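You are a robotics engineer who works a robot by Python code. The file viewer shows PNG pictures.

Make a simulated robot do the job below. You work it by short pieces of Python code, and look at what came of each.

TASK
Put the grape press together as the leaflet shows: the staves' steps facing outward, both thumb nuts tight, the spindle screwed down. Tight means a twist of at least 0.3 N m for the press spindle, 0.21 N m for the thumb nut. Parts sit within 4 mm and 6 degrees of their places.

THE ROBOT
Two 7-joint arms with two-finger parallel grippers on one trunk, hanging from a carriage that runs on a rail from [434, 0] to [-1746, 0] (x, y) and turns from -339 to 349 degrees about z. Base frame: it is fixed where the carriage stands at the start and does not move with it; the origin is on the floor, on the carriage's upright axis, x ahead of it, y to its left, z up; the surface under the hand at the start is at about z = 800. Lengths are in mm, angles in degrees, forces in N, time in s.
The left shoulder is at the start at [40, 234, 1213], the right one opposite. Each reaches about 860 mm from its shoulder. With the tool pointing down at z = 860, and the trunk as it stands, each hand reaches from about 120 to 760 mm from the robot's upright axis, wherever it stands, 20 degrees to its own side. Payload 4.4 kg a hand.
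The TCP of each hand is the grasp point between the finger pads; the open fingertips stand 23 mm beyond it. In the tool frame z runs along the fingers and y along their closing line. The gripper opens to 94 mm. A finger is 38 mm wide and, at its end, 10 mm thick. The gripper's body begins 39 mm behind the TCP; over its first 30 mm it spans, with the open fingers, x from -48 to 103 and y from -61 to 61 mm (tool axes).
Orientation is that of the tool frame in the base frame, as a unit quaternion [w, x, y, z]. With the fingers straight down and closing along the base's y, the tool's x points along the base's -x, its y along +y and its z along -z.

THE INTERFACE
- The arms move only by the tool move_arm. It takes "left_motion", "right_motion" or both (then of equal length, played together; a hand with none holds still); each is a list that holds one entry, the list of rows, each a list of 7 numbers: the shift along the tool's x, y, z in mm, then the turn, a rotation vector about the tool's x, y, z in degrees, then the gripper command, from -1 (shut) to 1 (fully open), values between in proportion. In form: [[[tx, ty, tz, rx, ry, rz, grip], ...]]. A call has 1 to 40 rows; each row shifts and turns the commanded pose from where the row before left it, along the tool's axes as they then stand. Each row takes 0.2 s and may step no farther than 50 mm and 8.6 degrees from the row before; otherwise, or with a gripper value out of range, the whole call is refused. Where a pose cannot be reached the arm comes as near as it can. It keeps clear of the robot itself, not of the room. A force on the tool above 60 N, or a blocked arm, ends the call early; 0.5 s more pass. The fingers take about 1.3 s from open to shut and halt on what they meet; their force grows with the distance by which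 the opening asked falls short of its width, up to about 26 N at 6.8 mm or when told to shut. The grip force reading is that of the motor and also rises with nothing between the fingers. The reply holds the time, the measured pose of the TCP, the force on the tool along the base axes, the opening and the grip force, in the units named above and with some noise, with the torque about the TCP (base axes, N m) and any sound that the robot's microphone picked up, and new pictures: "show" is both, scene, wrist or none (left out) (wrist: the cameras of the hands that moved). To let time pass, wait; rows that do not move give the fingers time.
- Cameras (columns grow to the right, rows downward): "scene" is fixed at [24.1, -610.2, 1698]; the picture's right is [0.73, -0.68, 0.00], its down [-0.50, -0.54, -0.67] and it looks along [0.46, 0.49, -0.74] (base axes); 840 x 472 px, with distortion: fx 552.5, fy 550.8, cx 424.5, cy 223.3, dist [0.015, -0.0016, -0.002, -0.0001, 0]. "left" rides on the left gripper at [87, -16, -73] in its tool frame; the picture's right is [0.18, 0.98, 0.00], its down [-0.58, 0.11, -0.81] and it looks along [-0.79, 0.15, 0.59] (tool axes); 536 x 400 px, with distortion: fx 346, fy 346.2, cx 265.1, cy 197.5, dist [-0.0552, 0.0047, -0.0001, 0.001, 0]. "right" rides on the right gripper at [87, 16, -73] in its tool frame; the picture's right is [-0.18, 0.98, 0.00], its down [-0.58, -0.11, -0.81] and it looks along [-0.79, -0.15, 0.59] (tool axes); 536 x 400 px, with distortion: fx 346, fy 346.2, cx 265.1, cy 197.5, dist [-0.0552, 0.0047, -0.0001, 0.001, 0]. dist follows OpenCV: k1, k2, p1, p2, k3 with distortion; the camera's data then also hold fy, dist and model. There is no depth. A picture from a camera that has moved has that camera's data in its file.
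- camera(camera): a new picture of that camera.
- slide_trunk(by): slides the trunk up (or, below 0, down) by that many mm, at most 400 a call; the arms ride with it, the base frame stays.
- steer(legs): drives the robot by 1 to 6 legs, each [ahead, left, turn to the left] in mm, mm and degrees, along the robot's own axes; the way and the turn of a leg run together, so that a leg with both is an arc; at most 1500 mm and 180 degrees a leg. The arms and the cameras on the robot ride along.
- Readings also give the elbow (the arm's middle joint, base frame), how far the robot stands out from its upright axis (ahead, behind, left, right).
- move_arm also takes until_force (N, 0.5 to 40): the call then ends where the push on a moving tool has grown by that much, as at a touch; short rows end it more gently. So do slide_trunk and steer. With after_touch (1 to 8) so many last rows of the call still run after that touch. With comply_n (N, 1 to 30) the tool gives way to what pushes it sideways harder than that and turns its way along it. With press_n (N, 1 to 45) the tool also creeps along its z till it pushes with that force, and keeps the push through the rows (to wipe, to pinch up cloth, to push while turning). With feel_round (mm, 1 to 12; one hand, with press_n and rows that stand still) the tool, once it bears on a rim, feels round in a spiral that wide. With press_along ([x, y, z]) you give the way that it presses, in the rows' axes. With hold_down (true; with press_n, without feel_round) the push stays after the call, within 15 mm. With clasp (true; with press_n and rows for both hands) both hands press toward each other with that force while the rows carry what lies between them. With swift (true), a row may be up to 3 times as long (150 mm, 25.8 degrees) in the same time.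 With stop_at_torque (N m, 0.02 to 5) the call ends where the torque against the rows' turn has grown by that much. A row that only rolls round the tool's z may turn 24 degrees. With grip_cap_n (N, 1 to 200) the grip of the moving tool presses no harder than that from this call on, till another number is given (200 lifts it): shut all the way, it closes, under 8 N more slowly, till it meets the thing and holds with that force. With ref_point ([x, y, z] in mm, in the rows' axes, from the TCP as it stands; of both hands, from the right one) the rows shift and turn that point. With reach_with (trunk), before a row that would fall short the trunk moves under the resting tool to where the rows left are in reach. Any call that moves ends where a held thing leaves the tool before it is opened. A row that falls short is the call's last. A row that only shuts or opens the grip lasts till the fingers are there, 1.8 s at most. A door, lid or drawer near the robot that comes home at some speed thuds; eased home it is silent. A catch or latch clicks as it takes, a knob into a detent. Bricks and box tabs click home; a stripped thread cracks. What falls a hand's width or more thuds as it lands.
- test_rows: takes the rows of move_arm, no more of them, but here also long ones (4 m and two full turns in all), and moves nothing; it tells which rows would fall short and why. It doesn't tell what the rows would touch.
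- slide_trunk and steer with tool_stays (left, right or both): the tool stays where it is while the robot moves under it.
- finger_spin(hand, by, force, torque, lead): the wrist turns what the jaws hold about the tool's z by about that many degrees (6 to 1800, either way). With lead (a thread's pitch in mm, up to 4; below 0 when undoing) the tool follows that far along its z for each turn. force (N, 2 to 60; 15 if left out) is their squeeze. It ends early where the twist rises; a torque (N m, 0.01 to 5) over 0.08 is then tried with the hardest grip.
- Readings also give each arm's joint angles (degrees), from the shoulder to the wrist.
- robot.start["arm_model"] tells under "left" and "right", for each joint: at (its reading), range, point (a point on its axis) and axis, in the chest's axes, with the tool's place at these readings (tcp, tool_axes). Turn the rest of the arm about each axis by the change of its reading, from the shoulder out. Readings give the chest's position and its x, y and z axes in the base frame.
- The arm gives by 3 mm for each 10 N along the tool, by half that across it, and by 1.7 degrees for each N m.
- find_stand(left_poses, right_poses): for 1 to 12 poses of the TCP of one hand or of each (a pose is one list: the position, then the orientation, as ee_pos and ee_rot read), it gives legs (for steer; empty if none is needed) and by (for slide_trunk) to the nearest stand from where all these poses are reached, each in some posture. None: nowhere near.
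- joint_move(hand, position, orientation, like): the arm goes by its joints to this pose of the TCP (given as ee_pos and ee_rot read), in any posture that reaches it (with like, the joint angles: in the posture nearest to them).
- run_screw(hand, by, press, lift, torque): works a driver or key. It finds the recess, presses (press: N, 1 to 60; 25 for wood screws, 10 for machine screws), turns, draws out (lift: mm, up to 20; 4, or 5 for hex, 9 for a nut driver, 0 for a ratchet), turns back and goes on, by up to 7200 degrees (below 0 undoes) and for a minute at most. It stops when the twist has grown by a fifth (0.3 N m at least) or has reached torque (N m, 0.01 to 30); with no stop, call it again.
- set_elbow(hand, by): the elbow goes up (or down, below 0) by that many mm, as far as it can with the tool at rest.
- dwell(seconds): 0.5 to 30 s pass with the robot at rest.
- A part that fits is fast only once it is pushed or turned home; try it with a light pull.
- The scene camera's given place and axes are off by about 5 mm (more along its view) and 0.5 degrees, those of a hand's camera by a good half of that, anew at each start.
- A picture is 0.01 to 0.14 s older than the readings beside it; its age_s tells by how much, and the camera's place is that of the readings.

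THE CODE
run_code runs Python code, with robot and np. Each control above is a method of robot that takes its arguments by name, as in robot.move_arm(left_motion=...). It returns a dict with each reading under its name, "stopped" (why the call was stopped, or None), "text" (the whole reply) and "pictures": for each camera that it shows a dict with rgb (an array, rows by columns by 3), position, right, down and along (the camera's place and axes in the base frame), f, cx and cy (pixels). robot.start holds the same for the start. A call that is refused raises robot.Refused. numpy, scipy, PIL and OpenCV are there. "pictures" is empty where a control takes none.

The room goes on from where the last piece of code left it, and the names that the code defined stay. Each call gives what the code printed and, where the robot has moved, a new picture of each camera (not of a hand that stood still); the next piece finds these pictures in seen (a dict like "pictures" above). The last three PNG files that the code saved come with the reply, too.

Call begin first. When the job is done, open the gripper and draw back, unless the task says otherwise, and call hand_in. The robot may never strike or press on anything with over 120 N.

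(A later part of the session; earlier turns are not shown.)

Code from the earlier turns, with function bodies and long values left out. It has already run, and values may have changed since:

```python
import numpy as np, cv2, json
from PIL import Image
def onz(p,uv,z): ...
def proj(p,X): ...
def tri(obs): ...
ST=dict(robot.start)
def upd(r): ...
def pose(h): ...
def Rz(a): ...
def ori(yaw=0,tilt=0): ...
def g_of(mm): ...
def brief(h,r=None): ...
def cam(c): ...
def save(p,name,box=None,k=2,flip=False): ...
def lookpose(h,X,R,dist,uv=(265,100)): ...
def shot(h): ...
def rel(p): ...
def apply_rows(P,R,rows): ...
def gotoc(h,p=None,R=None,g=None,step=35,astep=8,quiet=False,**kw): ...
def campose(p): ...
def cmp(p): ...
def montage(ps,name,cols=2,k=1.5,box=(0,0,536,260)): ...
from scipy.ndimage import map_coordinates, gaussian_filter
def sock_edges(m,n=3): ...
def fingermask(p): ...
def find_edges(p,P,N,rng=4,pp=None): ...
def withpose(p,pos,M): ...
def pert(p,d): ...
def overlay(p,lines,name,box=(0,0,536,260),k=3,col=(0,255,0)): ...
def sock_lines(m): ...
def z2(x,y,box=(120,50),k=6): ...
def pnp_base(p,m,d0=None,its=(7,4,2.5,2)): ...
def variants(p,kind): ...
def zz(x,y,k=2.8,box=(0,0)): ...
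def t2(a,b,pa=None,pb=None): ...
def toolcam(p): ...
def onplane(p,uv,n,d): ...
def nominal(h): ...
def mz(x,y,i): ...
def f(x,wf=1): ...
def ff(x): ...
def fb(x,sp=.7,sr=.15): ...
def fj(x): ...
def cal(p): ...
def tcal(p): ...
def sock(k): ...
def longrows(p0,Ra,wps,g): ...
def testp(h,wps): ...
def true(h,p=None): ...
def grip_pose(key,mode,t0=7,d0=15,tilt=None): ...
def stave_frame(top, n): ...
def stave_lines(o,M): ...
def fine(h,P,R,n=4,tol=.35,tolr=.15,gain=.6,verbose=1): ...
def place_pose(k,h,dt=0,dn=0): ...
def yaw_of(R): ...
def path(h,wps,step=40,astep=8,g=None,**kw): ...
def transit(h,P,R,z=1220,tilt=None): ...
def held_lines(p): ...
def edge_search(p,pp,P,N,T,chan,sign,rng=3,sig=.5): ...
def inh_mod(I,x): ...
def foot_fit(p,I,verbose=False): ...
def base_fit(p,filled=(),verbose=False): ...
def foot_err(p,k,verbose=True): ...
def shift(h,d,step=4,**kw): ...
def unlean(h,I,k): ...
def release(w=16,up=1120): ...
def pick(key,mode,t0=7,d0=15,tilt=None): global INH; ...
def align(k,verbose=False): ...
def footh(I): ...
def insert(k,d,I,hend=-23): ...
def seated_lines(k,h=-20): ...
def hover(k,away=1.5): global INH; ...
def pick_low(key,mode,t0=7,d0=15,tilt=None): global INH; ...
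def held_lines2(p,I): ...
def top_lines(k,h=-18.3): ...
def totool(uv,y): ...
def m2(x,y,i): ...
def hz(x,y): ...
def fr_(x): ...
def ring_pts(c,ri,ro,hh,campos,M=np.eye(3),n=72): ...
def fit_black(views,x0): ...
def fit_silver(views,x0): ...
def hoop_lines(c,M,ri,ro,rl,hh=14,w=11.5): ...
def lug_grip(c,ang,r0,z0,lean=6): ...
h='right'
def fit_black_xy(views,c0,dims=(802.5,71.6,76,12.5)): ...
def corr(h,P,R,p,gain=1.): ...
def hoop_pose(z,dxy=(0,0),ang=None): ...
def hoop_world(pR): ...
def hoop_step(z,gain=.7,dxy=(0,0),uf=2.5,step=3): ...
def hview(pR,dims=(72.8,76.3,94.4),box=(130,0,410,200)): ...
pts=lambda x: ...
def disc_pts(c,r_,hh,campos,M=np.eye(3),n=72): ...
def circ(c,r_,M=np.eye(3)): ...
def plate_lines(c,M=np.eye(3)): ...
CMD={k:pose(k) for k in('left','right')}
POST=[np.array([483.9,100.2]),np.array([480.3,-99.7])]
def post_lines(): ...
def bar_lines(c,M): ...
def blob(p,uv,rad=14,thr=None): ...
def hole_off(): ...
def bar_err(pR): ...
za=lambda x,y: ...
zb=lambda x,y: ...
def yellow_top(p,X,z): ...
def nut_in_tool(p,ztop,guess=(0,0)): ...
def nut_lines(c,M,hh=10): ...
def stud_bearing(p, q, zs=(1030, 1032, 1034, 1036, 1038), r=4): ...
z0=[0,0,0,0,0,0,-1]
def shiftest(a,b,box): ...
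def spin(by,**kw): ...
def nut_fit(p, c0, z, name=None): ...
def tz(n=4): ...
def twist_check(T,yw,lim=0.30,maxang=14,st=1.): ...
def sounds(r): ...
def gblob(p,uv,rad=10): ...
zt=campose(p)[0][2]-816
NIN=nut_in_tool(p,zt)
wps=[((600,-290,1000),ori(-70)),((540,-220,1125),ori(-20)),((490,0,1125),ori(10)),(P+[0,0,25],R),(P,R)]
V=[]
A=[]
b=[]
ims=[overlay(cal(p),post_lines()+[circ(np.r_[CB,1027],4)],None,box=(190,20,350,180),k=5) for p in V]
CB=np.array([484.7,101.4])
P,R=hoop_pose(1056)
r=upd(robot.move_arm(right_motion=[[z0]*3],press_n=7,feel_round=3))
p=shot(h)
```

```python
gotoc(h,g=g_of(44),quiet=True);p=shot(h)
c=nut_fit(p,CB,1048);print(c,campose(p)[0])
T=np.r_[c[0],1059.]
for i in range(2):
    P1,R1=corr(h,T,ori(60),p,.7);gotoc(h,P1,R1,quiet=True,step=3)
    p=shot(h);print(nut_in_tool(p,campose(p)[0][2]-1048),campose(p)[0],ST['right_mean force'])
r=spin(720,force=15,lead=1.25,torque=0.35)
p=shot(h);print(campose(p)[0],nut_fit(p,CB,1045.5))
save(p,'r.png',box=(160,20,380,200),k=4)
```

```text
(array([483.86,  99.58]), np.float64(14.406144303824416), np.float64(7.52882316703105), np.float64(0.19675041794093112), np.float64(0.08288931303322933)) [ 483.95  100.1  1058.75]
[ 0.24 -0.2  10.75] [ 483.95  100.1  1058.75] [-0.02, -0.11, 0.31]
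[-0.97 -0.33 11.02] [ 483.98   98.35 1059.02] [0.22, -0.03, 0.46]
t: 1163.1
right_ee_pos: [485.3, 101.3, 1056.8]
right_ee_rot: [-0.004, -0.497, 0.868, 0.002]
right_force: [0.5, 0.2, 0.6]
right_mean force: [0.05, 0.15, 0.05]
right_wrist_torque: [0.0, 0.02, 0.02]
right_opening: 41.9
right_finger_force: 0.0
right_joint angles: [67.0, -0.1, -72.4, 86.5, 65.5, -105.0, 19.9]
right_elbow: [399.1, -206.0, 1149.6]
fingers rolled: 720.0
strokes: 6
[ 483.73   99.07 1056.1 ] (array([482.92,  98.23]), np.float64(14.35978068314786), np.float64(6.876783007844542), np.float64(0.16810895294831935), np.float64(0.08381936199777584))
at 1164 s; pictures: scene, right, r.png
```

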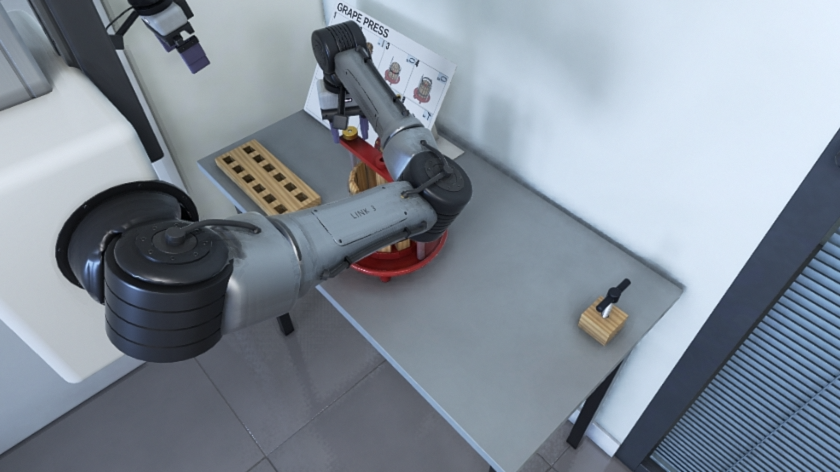

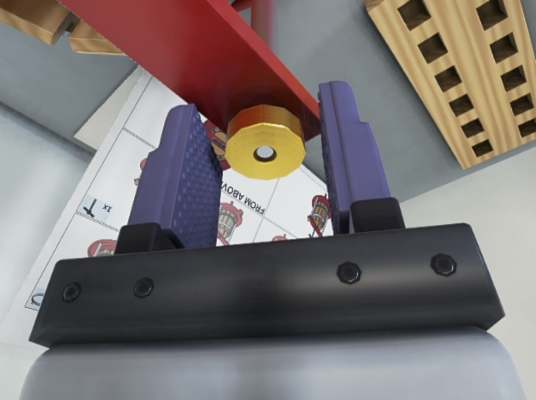

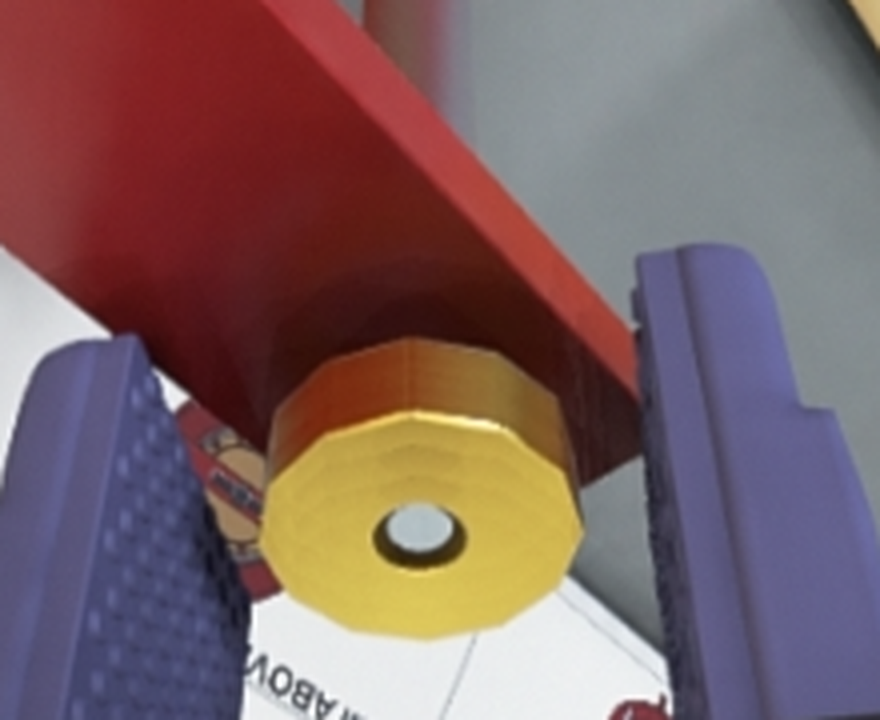

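```python
def recentre(T,yw,zt_,n=2):
    p=shot(h)
    for i in range(n):
        P1,R1=corr(h,T,ori(yw),p,.7);gotoc(h,P1,R1,quiet=True,step=3)
        p=shot(h);print(campose(p)[0],nut_fit(p,T,zt_)[0],ST['right_mean force'])
    return p
r=upd(robot.set_elbow(hand=h,by=150));print(ST['right_joint angles'],ST['right_elbow'],r['stopped']);CMD[h]=pose(h)
T=np.array([484,99.8,1056.5]);p=recentre(T,60,1045.5)
r=spin(840,force=15,lead=1.25,torque=0.35)
p=shot(h);print(campose(p)[0],nut_fit(p,CB,1043))
save(p,'r.png',box=(160,20,380,200),k=4)
```

```text
[91.3, 0.9, -103.3, 86.4, 92.7, -77.0, 25.2] [425.5, -211.1, 1292.2] None
[ 483.64   99.91 1056.51] [483.25  99.13] [-0.16, 0.26, -0.51]
[ 484.92   99.64 1055.39] [483.03  98.75] [0.25, -0.19, 0.21]
t: 1226.2
right_ee_pos: [484.6, 100.6, 1053.4]
right_ee_rot: [-0.006, 0.035, 0.999, -0.001]
right_force: [0.6, -0.3, 0.2]
right_mean force: [-0.18, -0.1, -0.19]
right_wrist_torque: [-0.01, 0.01, -0.02]
right_opening: 43.2
right_finger_force: 0.2
right_joint angles: [64.2, -0.9, -70.0, 86.0, 62.3, -106.8, 82.0]
right_elbow: [393.1, -201.0, 1139.7]
fingers rolled: 778.0
strokes: 7
stopped: the twist at the wrist rose to the torque asked for
[ 485.69  101.8  1053.28] (array([483.95, 101.95]), np.float64(14.531306739728233), np.float64(2.5678393869178233), np.float64(0.19391830352687786), np.float64(0.050759604173792106))
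at 1227 s; pictures: scene, right, r.png
```

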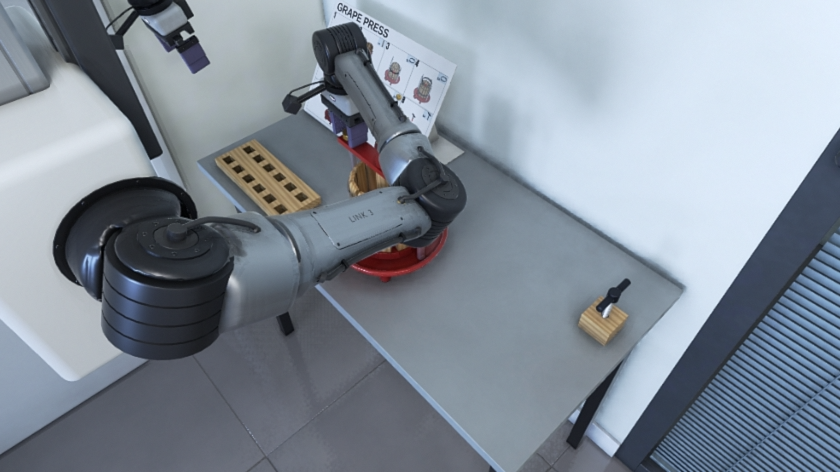

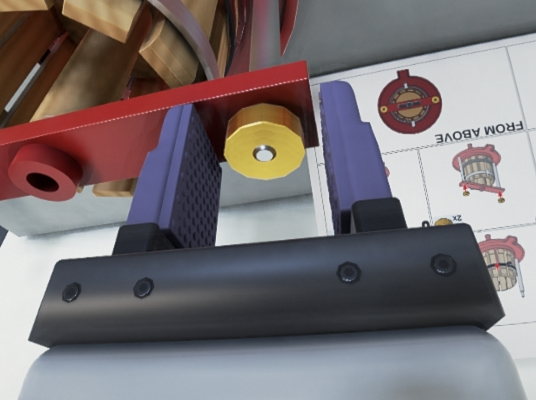

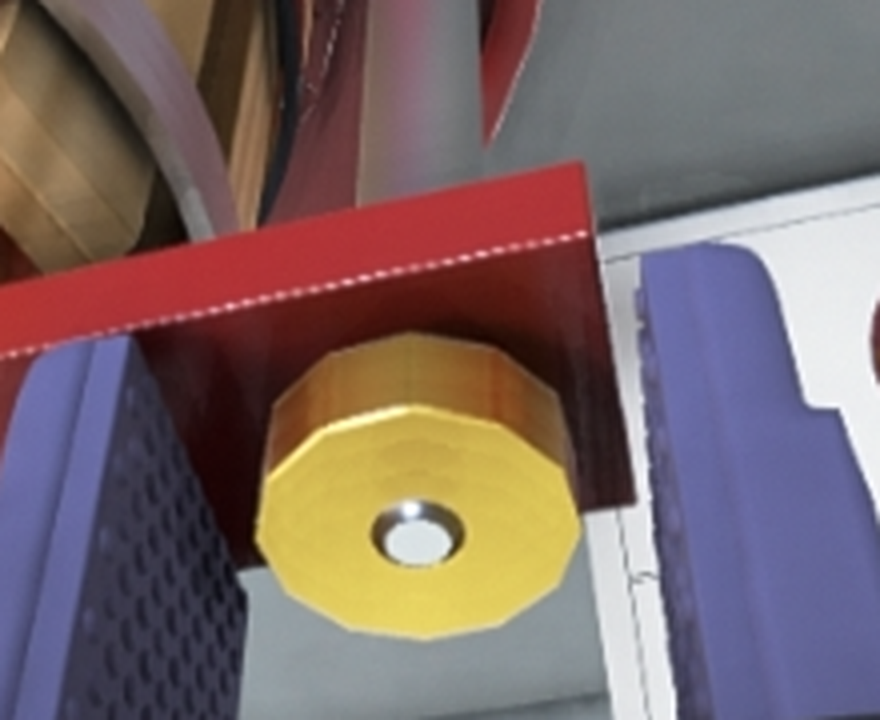

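```python
r=upd(robot.set_elbow(hand=h,by=150));CMD[h]=pose(h)
T=np.array([484.3,100.8,1054]);p=recentre(T,26,1042.5,1);print(nut_fit(p,CB,1042.5))
r=spin(40,force=26,lead=1.25,torque=0.35)
p=shot(h);print(campose(p)[0],nut_fit(p,CB,1042.5))
save(p,'r.png',box=(160,20,380,200),k=4)
```

```text
[ 484.06  100.17 1053.56] [483.61 100.69] [-0.05, 0.08, -0.21]
(array([483.61, 100.69]), np.float64(14.53130178660323), np.float64(3.897299997214203), np.float64(0.19669969107400556), np.float64(0.0683118043156199))
t: 1242.6
right_ee_pos: [484.0, 101.8, 1054.0]
right_ee_rot: [-0.003, 0.079, 0.997, 0.0]
right_force: [-0.3, -0.3, -0.6]
right_mean force: [-0.03, -0.08, -0.03]
right_wrist_torque: [-0.02, -0.01, -0.01]
right_opening: 45.3
right_finger_force: 0.0
right_joint angles: [89.9, 1.0, -102.5, 86.4, 90.9, -77.5, 94.0]
right_elbow: [425.7, -211.7, 1284.2]
fingers rolled: 21.0
strokes: 2
stopped: the twist at the wrist rose to the torque asked for
[ 484.04  100.56 1053.46] (array([483.96, 100.52]), np.float64(14.658646223808113), np.float64(27.640230588095697), np.float64(0.19142468968879503), np.float64(0.049325427202380645))
at 1243 s; pictures: scene, right, r.png
```

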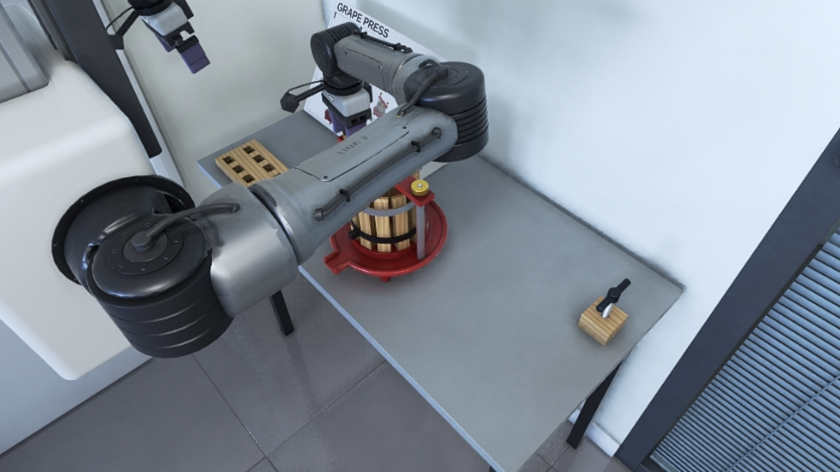

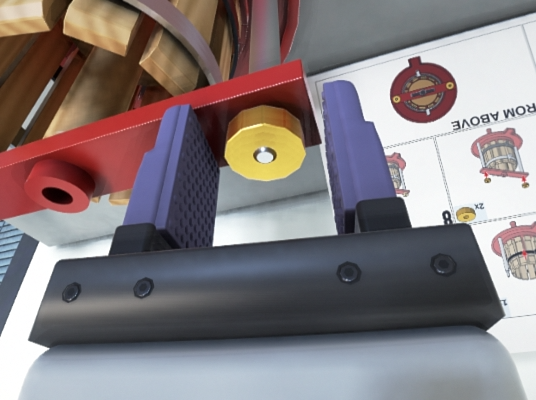

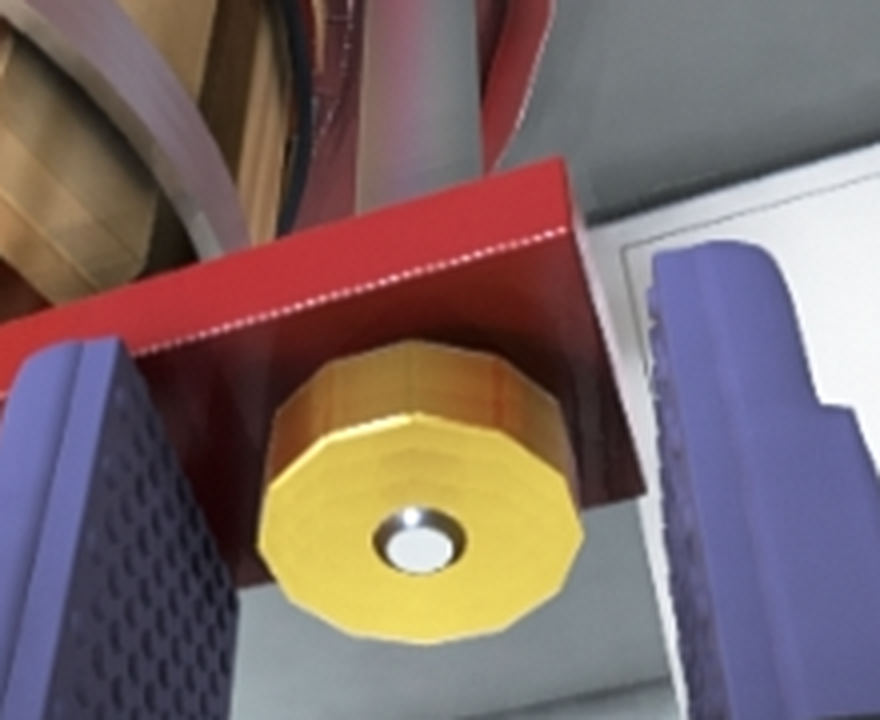

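```python
gotoc(h,CMD[h][0]+[0,0,70],quiet=True,step=20)
S=np.array([638.7,-426.5,910.])
wps=[((500,-100,1135),ori(-10)),((560,-300,1100),ori(-10)),((628,-426,975),ori(0))]
print(testp(h,wps));path(h,wps)
V=[shot(h)]
wps=[((638,-410,975),ori(-80))]
print(testp(h,wps));path(h,wps,g=g_of(90));V.append(shot(h));brief(h);print(ST['right_joint angles'])
montage(V,'r.png',cols=2,k=3,box=(130,0,400,240))
```

```text
every row is in reach
every row is in reach
right t 1251.9 p [ 639.6 -410.   974.3] yaw -80.0 z [ 0.   -0.01 -1.  ] F [0.4, -0.1, -0.1] T [0.03, 0.03, 0.0] open 89.6 ff 0.0 stop None
[82.4, 44.2, -103.2, 62.6, 93.5, -71.1, 98.0]
at 1252 s; pictures: scene, right, r.png
```

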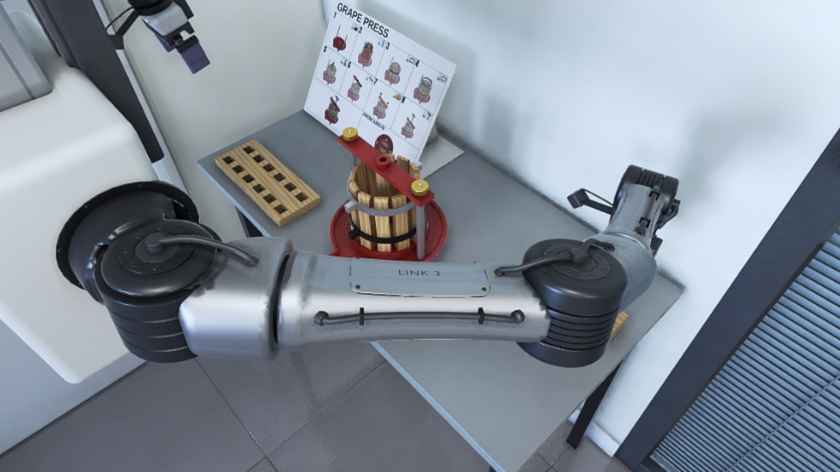

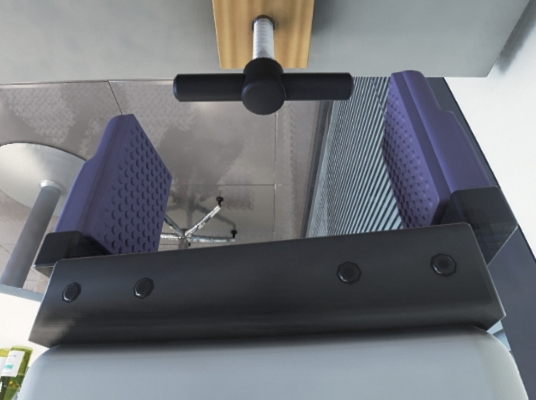

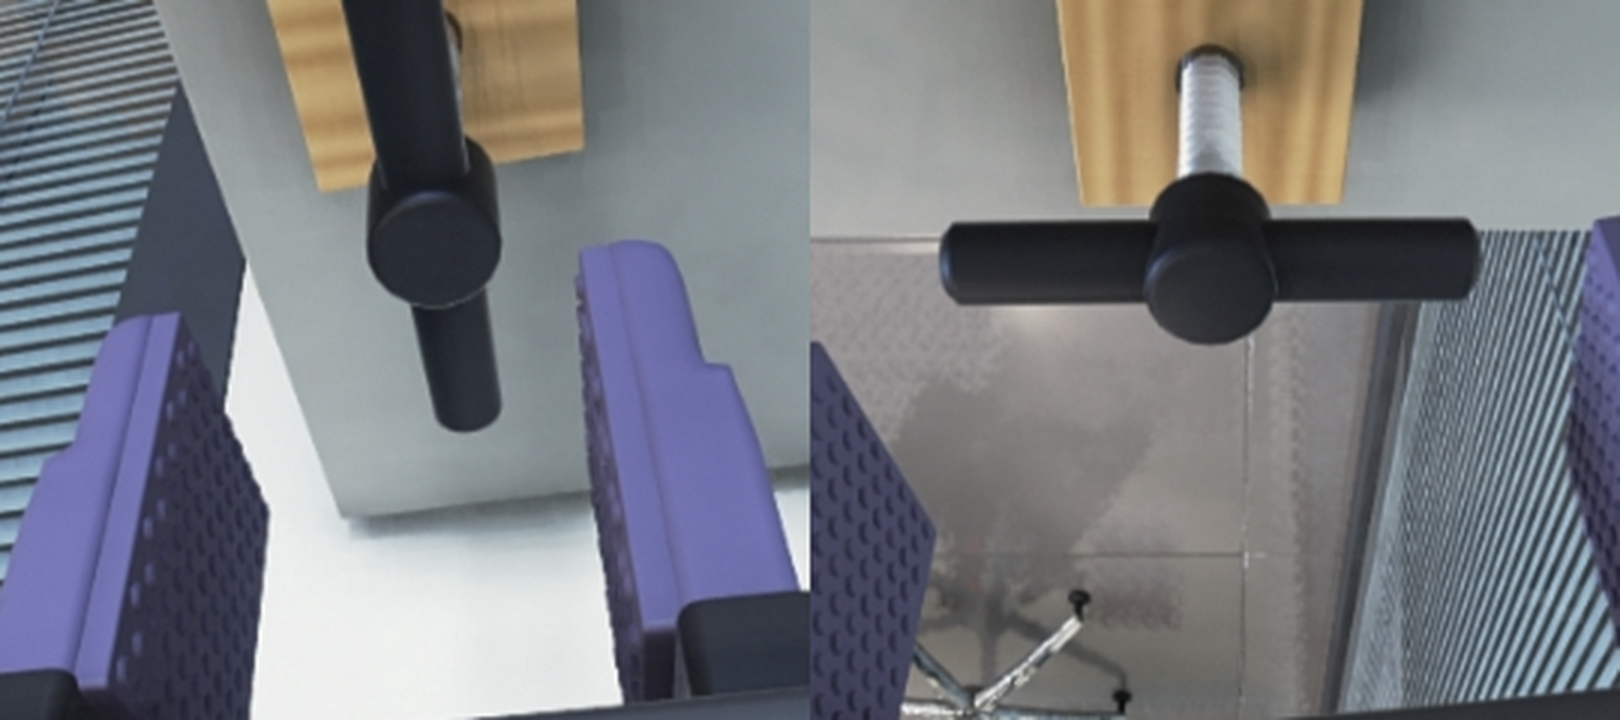

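```python
B=(130,0)
S,e=tri([(cal(V[0]),zz(434,247,3,B)),(cal(V[1]),zz(1211-810,293,3,B))]);print(S,e)
e1=onz(cal(V[1]),zz(944-810,263,3,B),S[2]-10);e2=onz(cal(V[1]),zz(1477-810,258,3,B),S[2]-10);print(e1,e2,np.linalg.norm(e2-e1),np.degrees(np.arctan2(*(e1-e2)[1::-1])))
def sp_lines(c,M,L=105):
    out=[circ(c,11,M),circ(c+M@[0,0,-20],11,M),circ(c+M@[0,0,-70],6,M),circ(c+M@[0,0,-L],6,M)]
    Mx=M@np.array([[0,0,1],[0,1,0],[-1,0,0]])
    out+=[circ(c+M@[x,0,-10],7,Mx) for x in(-45,45)]+[[c+M@[x,0,-10] for x in(-45,45)],[c,c+M@[0,0,-L]]]
    return out
ims=[overlay(cal(p),sp_lines(S,Rz(0)),None,box=(150,0,380,160),k=3.6) for p in V]
Image.fromarray(np.hstack(ims)).save('r.png')
```

```text
[ 637.98 -425.71  910.72] [array([-0.4,  0.7]), array([-0.5, -0.6])]
[ 592.13 -426.59  900.72] [ 684.16 -426.94  900.72] 92.02747214966506 179.78259935462012
at 1252 s; pictures: r.png
```

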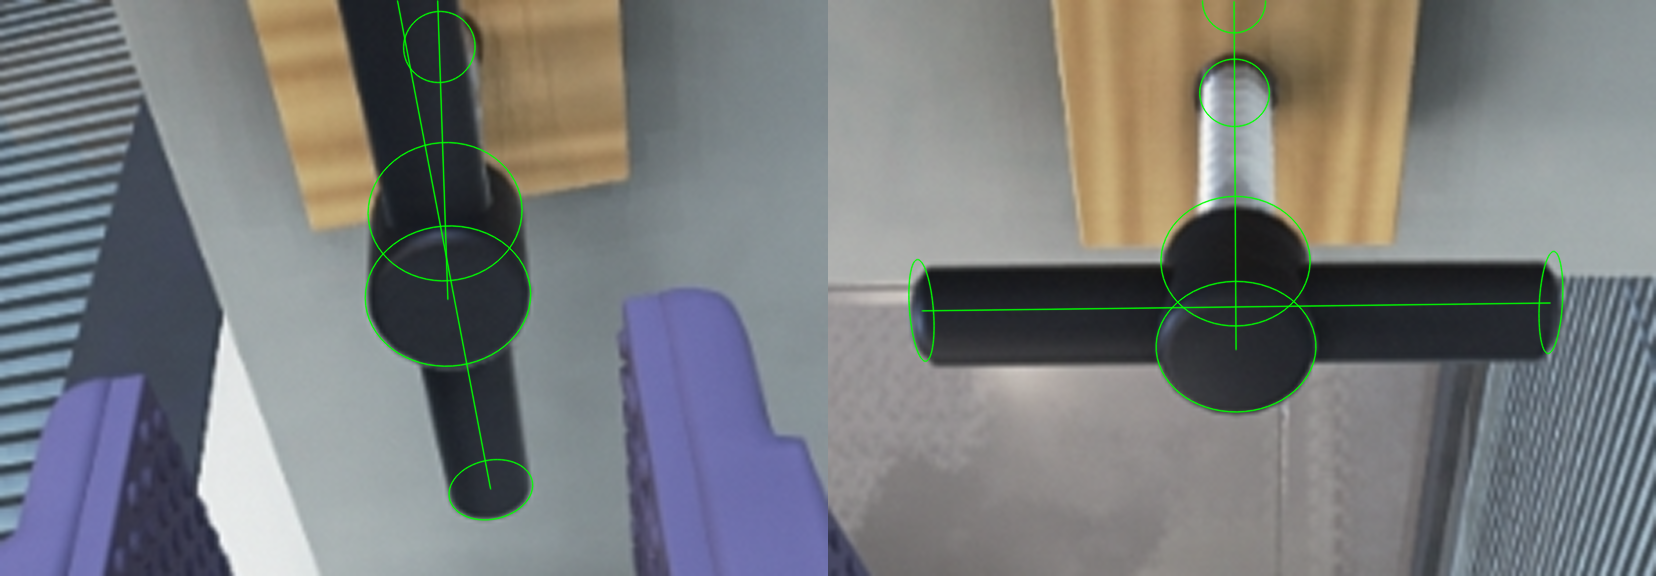

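```python
S=np.array([638.1,-425.9,910.6]);R=ori(0)
T=S+[0,0,-1]
gotoc(h,T+[0,0,55],R,g=g_of(44),quiet=True)
p=shot(h);P1,R1=corr(h,T+[0,0,55],R,p,.7)
r=gotoc(h,P1-[0,0,55],R1,step=7,until_force=4)
p=shot(h);P1,R1=corr(h,T,R,p,.7);gotoc(h,P1,R1,quiet=True);p=shot(h);print(campose(p)[0]-T,ST['right_mean force'])
overlay(cal(p),sp_lines(S,Rz(0)),'r.png',box=(130,0,400,260),k=3.6)
```

```text
right t 1257.6 p [ 639.  -425.5  908.5] yaw 0.0 z [ 0.  0. -1.] F [-0.3, 0.2, 0.4] T [0.0, -0.01, -0.03] open 44.2 ff 0.2 stop None
[ 0.32 -0.01 -0.25] [0.29, -0.15, 0.04]
at 1259 s; pictures: scene, right, r.png
```

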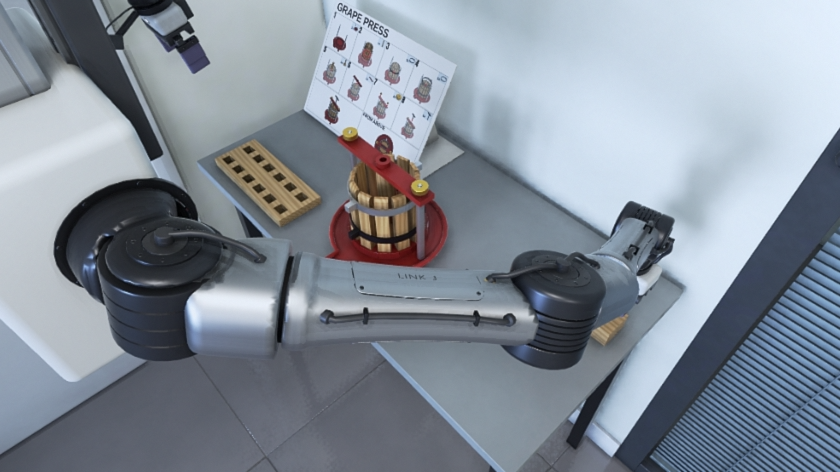

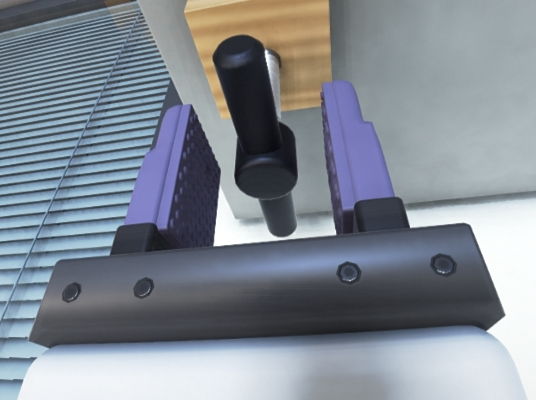

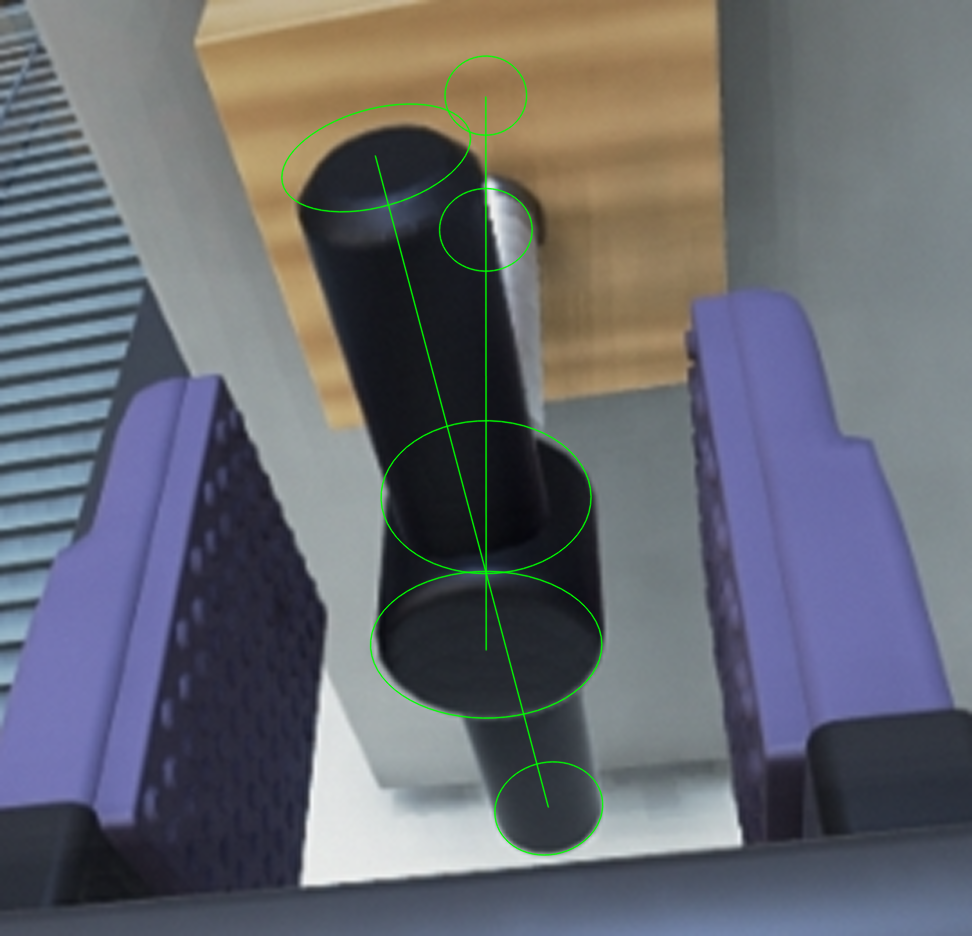

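```python
gotoc(h,g=-1)
p=shot(h);pg=p;print(ST['right_mean force'])
r=shift(h,(0,0,15),step=3,until_force=6);p=shot(h);print(ST['right_mean force'],r['stopped']);p15=p
if not r['stopped']:
    r=shift(h,(0,0,45),step=5,until_force=6);p=shot(h);print(ST['right_mean force'],r['stopped'],sounds(r))
montage([pg,p15,p],'r.png',cols=3,k=2.5,box=(160,0,380,250))
```

```text
right t 1260.0 p [ 638.9 -425.9  908.5] yaw 0.3 z [-0. -0. -1.] F [0.4, 0.7, -0.4] T [-0.01, 0.0, 0.0] open 21.3 ff 25.9 stop None
[-0.21, -0.11, 0.26]
[0.02, 0.12, -1.99] None
[0.03, 0.06, -1.85] None ["right joints allow a turn about the tool's z of: [150.0, -180.0]"]
at 1265 s; pictures: scene, right, r.png
```

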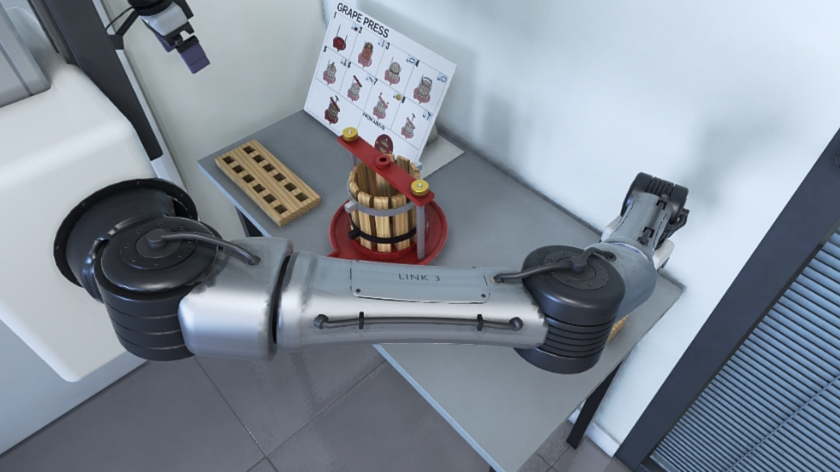

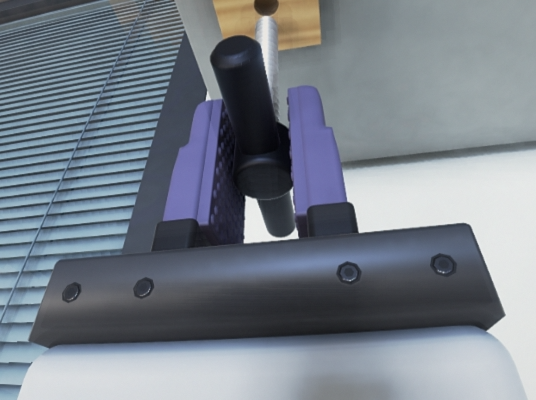

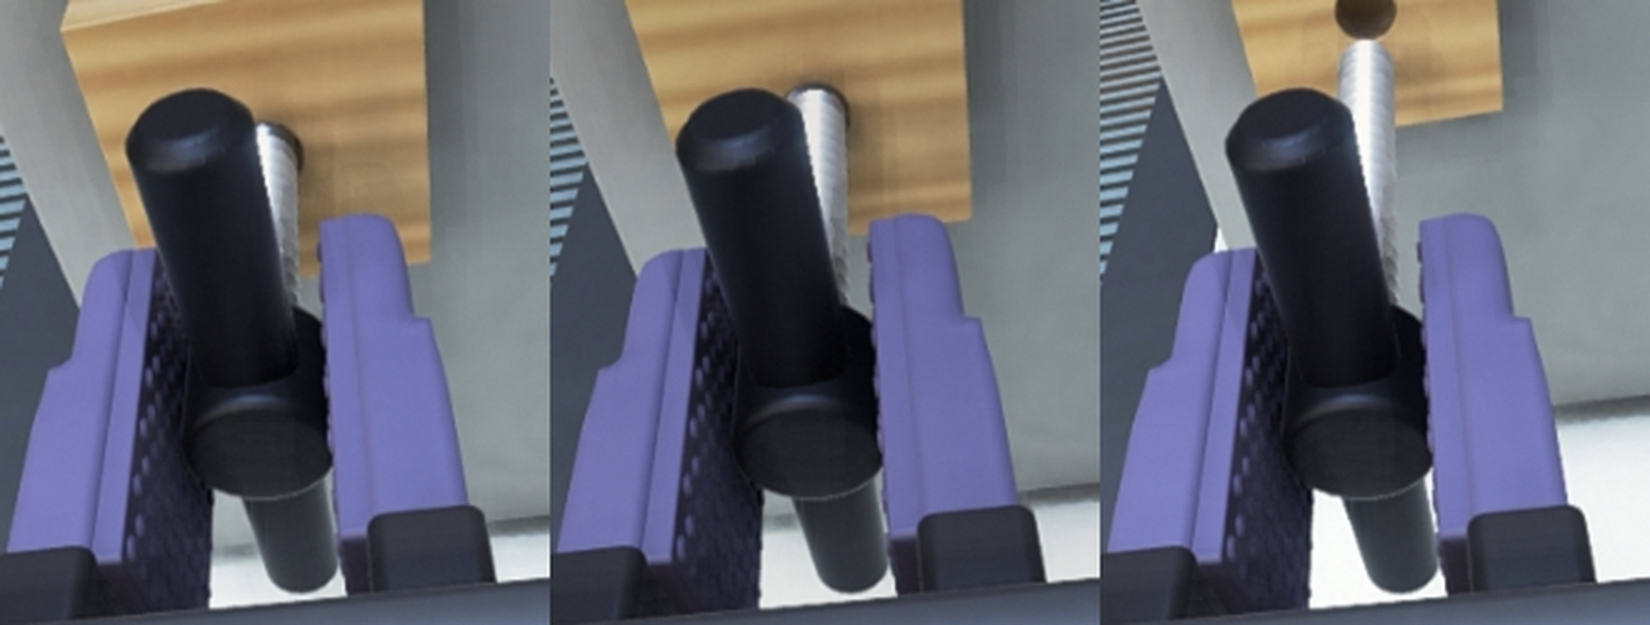

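```python
tc=tcal(p);tip=onplane(tc,zz(1366-1100,40,2.5,(160,0)),[1,0,0],6);print(tip)
BO=np.array([482.4,0.3,1037.])
wps=[((620,-400,1100),ori(0)),((560,-280,1200),ori(0)),((482.4,0,1200),ori(0)),((482.4,0,1175),ori(0))]
print(testp(h,wps))
for yw,tl,d in[(-90,25,290),(-70,25,290),(-60,25,300)]:
    Pl=lookpose('left',BO+[0,0,30],ori(yw,tl),d,uv=(265,110));print(yw,Pl,testp('left',[(Pl,ori(yw,tl))]))
```

```text
[  6.     2.38 102.44]
every row is in reach
-90 [ 464.39  149.63 1163.5 ] every row is in reach
-70 [ 414.4   134.46 1163.5 ] every row is in reach
-60 [ 386.66  127.77 1167.84] left hand would fall short: row 1 (row 1: joint 4 at its end (1 is at the shoulder); short by 207.0 mm and 45.0 degrees; another posture of the arm reaches the last pose; with reach_with the robot looks for a place from which the rows are in reach)
at 1265 s; pictures: scene
```

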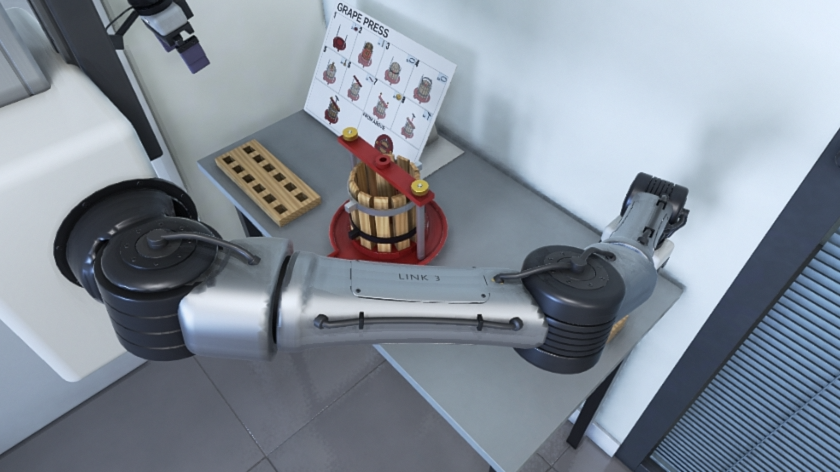

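```python
path(h,wps);brief(h);print(ST['right_joint angles'],ST['right_elbow'])
Rl=ori(-90,32);Pl=lookpose('left',BO+[0,0,30],Rl,285,uv=(265,110))
w=[((420,330,1160),ori(-45,22)),(Pl,Rl)];t=testp('left',w);print(Pl,t)
if 'every row' in t: path('left',w)
brief('left')
pL=shot('left');pR=shot(h)
save(pL,'l.png',k=3,box=(130,0,400,260));save(pR,'r.png',k=4,box=(160,0,380,220))
```

```text
right t 1269.4 p [ 482.2    1.4 1177.9] yaw 0.0 z [ 0.  0. -1.] F [0.5, 0.2, -2.0] T [0.0, 0.01, 0.0] open 20.9 ff 25.4 stop None
[100.8, 17.3, -95.0, 101.6, 99.6, -86.1, 83.2] [411.7, -319.5, 1354.3]
[ 464.98  155.58 1142.97] every row is in reach
left t 1272.2 p [ 466.9  158.6 1142.3] yaw -90.3 z [-0.01 -0.53 -0.85] F [-0.4, 0.1, -0.6] T [-0.01, 0.01, 0.0] open 94.0 ff 0.0 stop None
at 1273 s; pictures: scene, right, left, l.png, r.png
```

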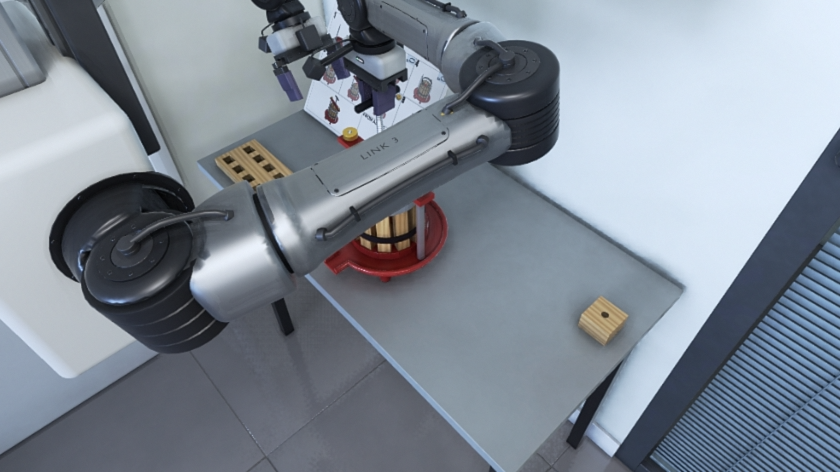

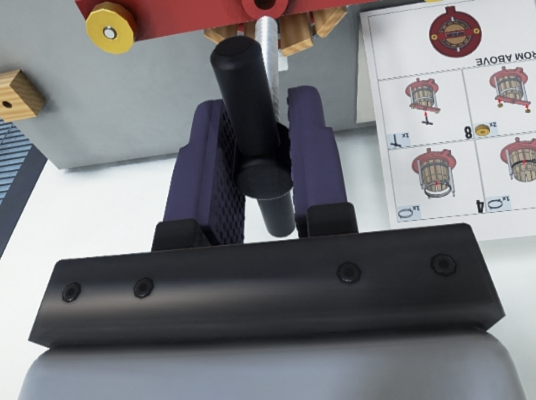

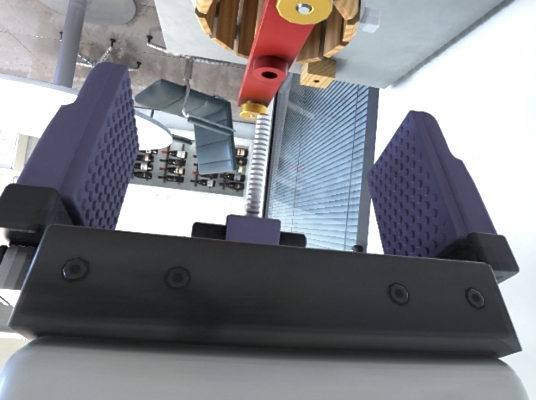

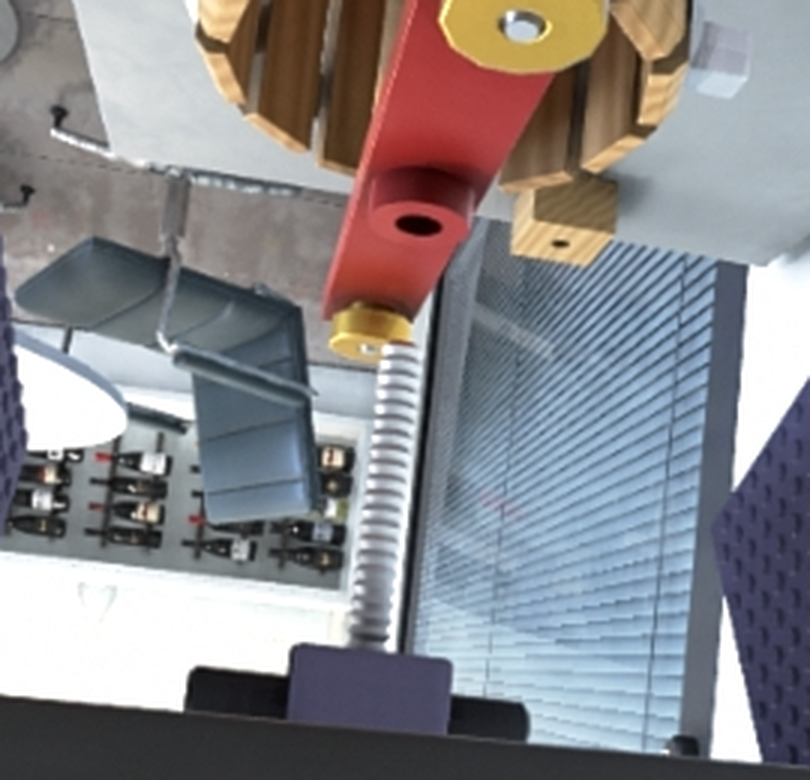

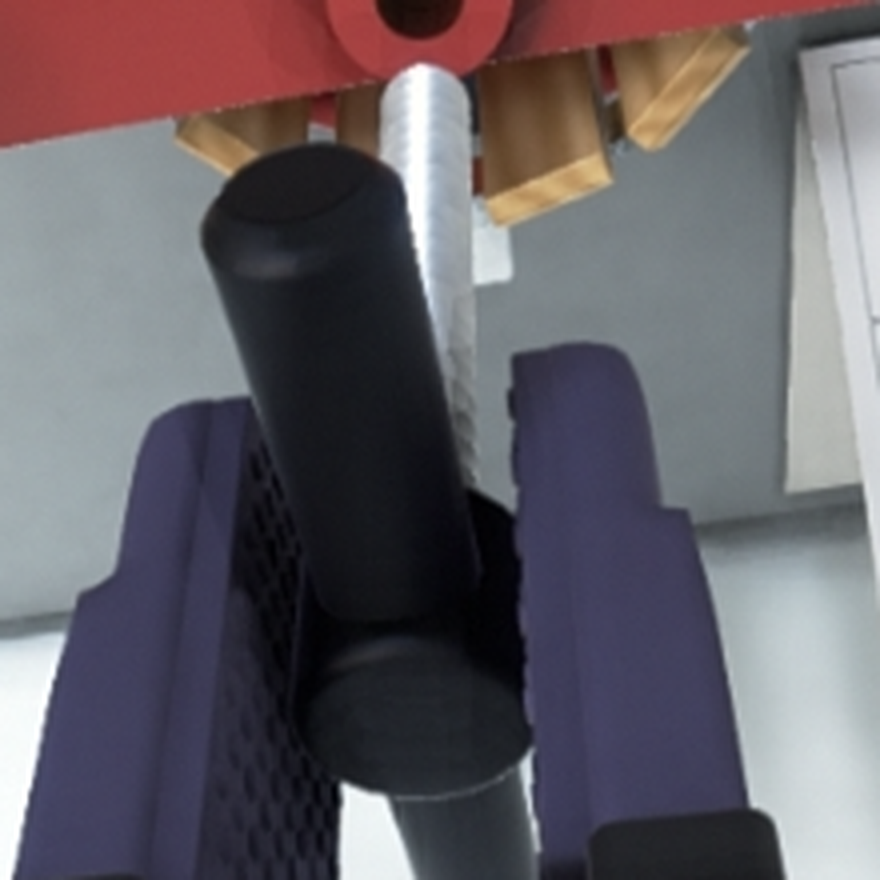

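```python
cL=cal(pL);B=(130,0)
for nm,uv in[('hole',(418,224)),('tip',(399,346)),('mid',(386,500)),('top',(370,640))]:
    print(nm,onplane(cL,zz(*uv,3,B),[0,1,0],0.5))
zs=np.arange(1076,1150,.1);uv=proj(cL,np.c_[np.full_like(zs,483),np.full_like(zs,6),zs])
v=map_coordinates(pL['rgb'][...,1].astype(float),[uv[:,1],uv[:,0]],order=3);v-=gaussian_filter(v,40)
ps_=np.arange(2,6,.01);print('pitch',ps_[np.argmax([abs((v*np.exp(2j*np.pi*zs/q)).sum()) for q in ps_])])
cR=cal(pR);B2=(160,0)
for nm,uv in[('hole',(420,0)),('tip',(426,100)),('hub',(415,730))]:
    print(nm,onplane(cR,zz(*uv,4,B2),[1,0,0],482.5))
print(campose(pR))
```

```text
hole [ 481.9     0.5  1037.14]
tip [ 480.43    0.5  1071.97]
mid [ 481.52    0.5  1114.13]
top [ 481.36    0.5  1151.62]
pitch 4.049999999999956
hole [ 482.5     0.79 1038.33]
tip [ 482.5     1.39 1068.52]
hub [ 482.5    -0.73 1177.03]
(array([ 480.74,    0.07, 1176.65]), array([[-1.,  0.,  0.],
       [ 0.,  1.,  0.],
       [-0.,  0., -1.]]))
at 1273 s; pictures: none, as the robot has not moved
```

```python
Pt,Rt=campose(pR);a=np.array([0.009,-0.016,1]);a/=np.linalg.norm(a)
xx=np.array([1.,0,0]);xx-=a*(xx@a);xx/=np.linalg.norm(xx);M=np.c_[xx,np.cross(a,xx),a]
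HIN=(Rt.T@(np.array([480.5,1.3,1072])-Pt),Rt.T@M);CB=np.array([481.9,0.6]);ANG=0;print(HIN)
for z in(1055,1046,1043): pR=hoop_step(z,gain=.8,uf=3,step=4)
pL=shot('left');cL=cal(pL);c,M=hoop_world(pR)
a=overlay(cL,[circ(np.r_[CB,1037],6.6),circ(c,6,M),[c,c+M[:,2]*80]],None,box=(220,40,320,200),k=5)
b=overlay(cal(pR),[circ(np.r_[CB,1037],6.6),circ(c,6,M)],None,box=(215,0,315,160),k=5)
Image.fromarray(np.hstack([a,b,cv2.resize(pL['rgb'][40:200,220:320],None,fx=5,fy=5,interpolation=cv2.INTER_CUBIC)])).save('r.png')
```

```text
(array([  0.48,   0.98, 104.66]), array([[-1.  ,  0.  , -0.01],
       [ 0.  ,  1.  , -0.01],
       [ 0.01, -0.01, -1.  ]]))
hoop [   0.55    0.7  1053.75] n [ 0.01 -0.    1.  ] F [-0.23, 0.3, -1.91] T [0.02, 0.03, -0.03] 
hoop [  -0.14   -1.44 1045.64] n [0. 0. 1.] F [0.07, -0.36, -2.11] T [0.01, 0.0, 0.01] 
hoop [   0.47    1.38 1043.8 ] n [-0.  0.  1.] F [0.37, 0.09, -1.94] T [-0.03, -0.05, 0.04]
at 1280 s; pictures: scene, right, r.png
```

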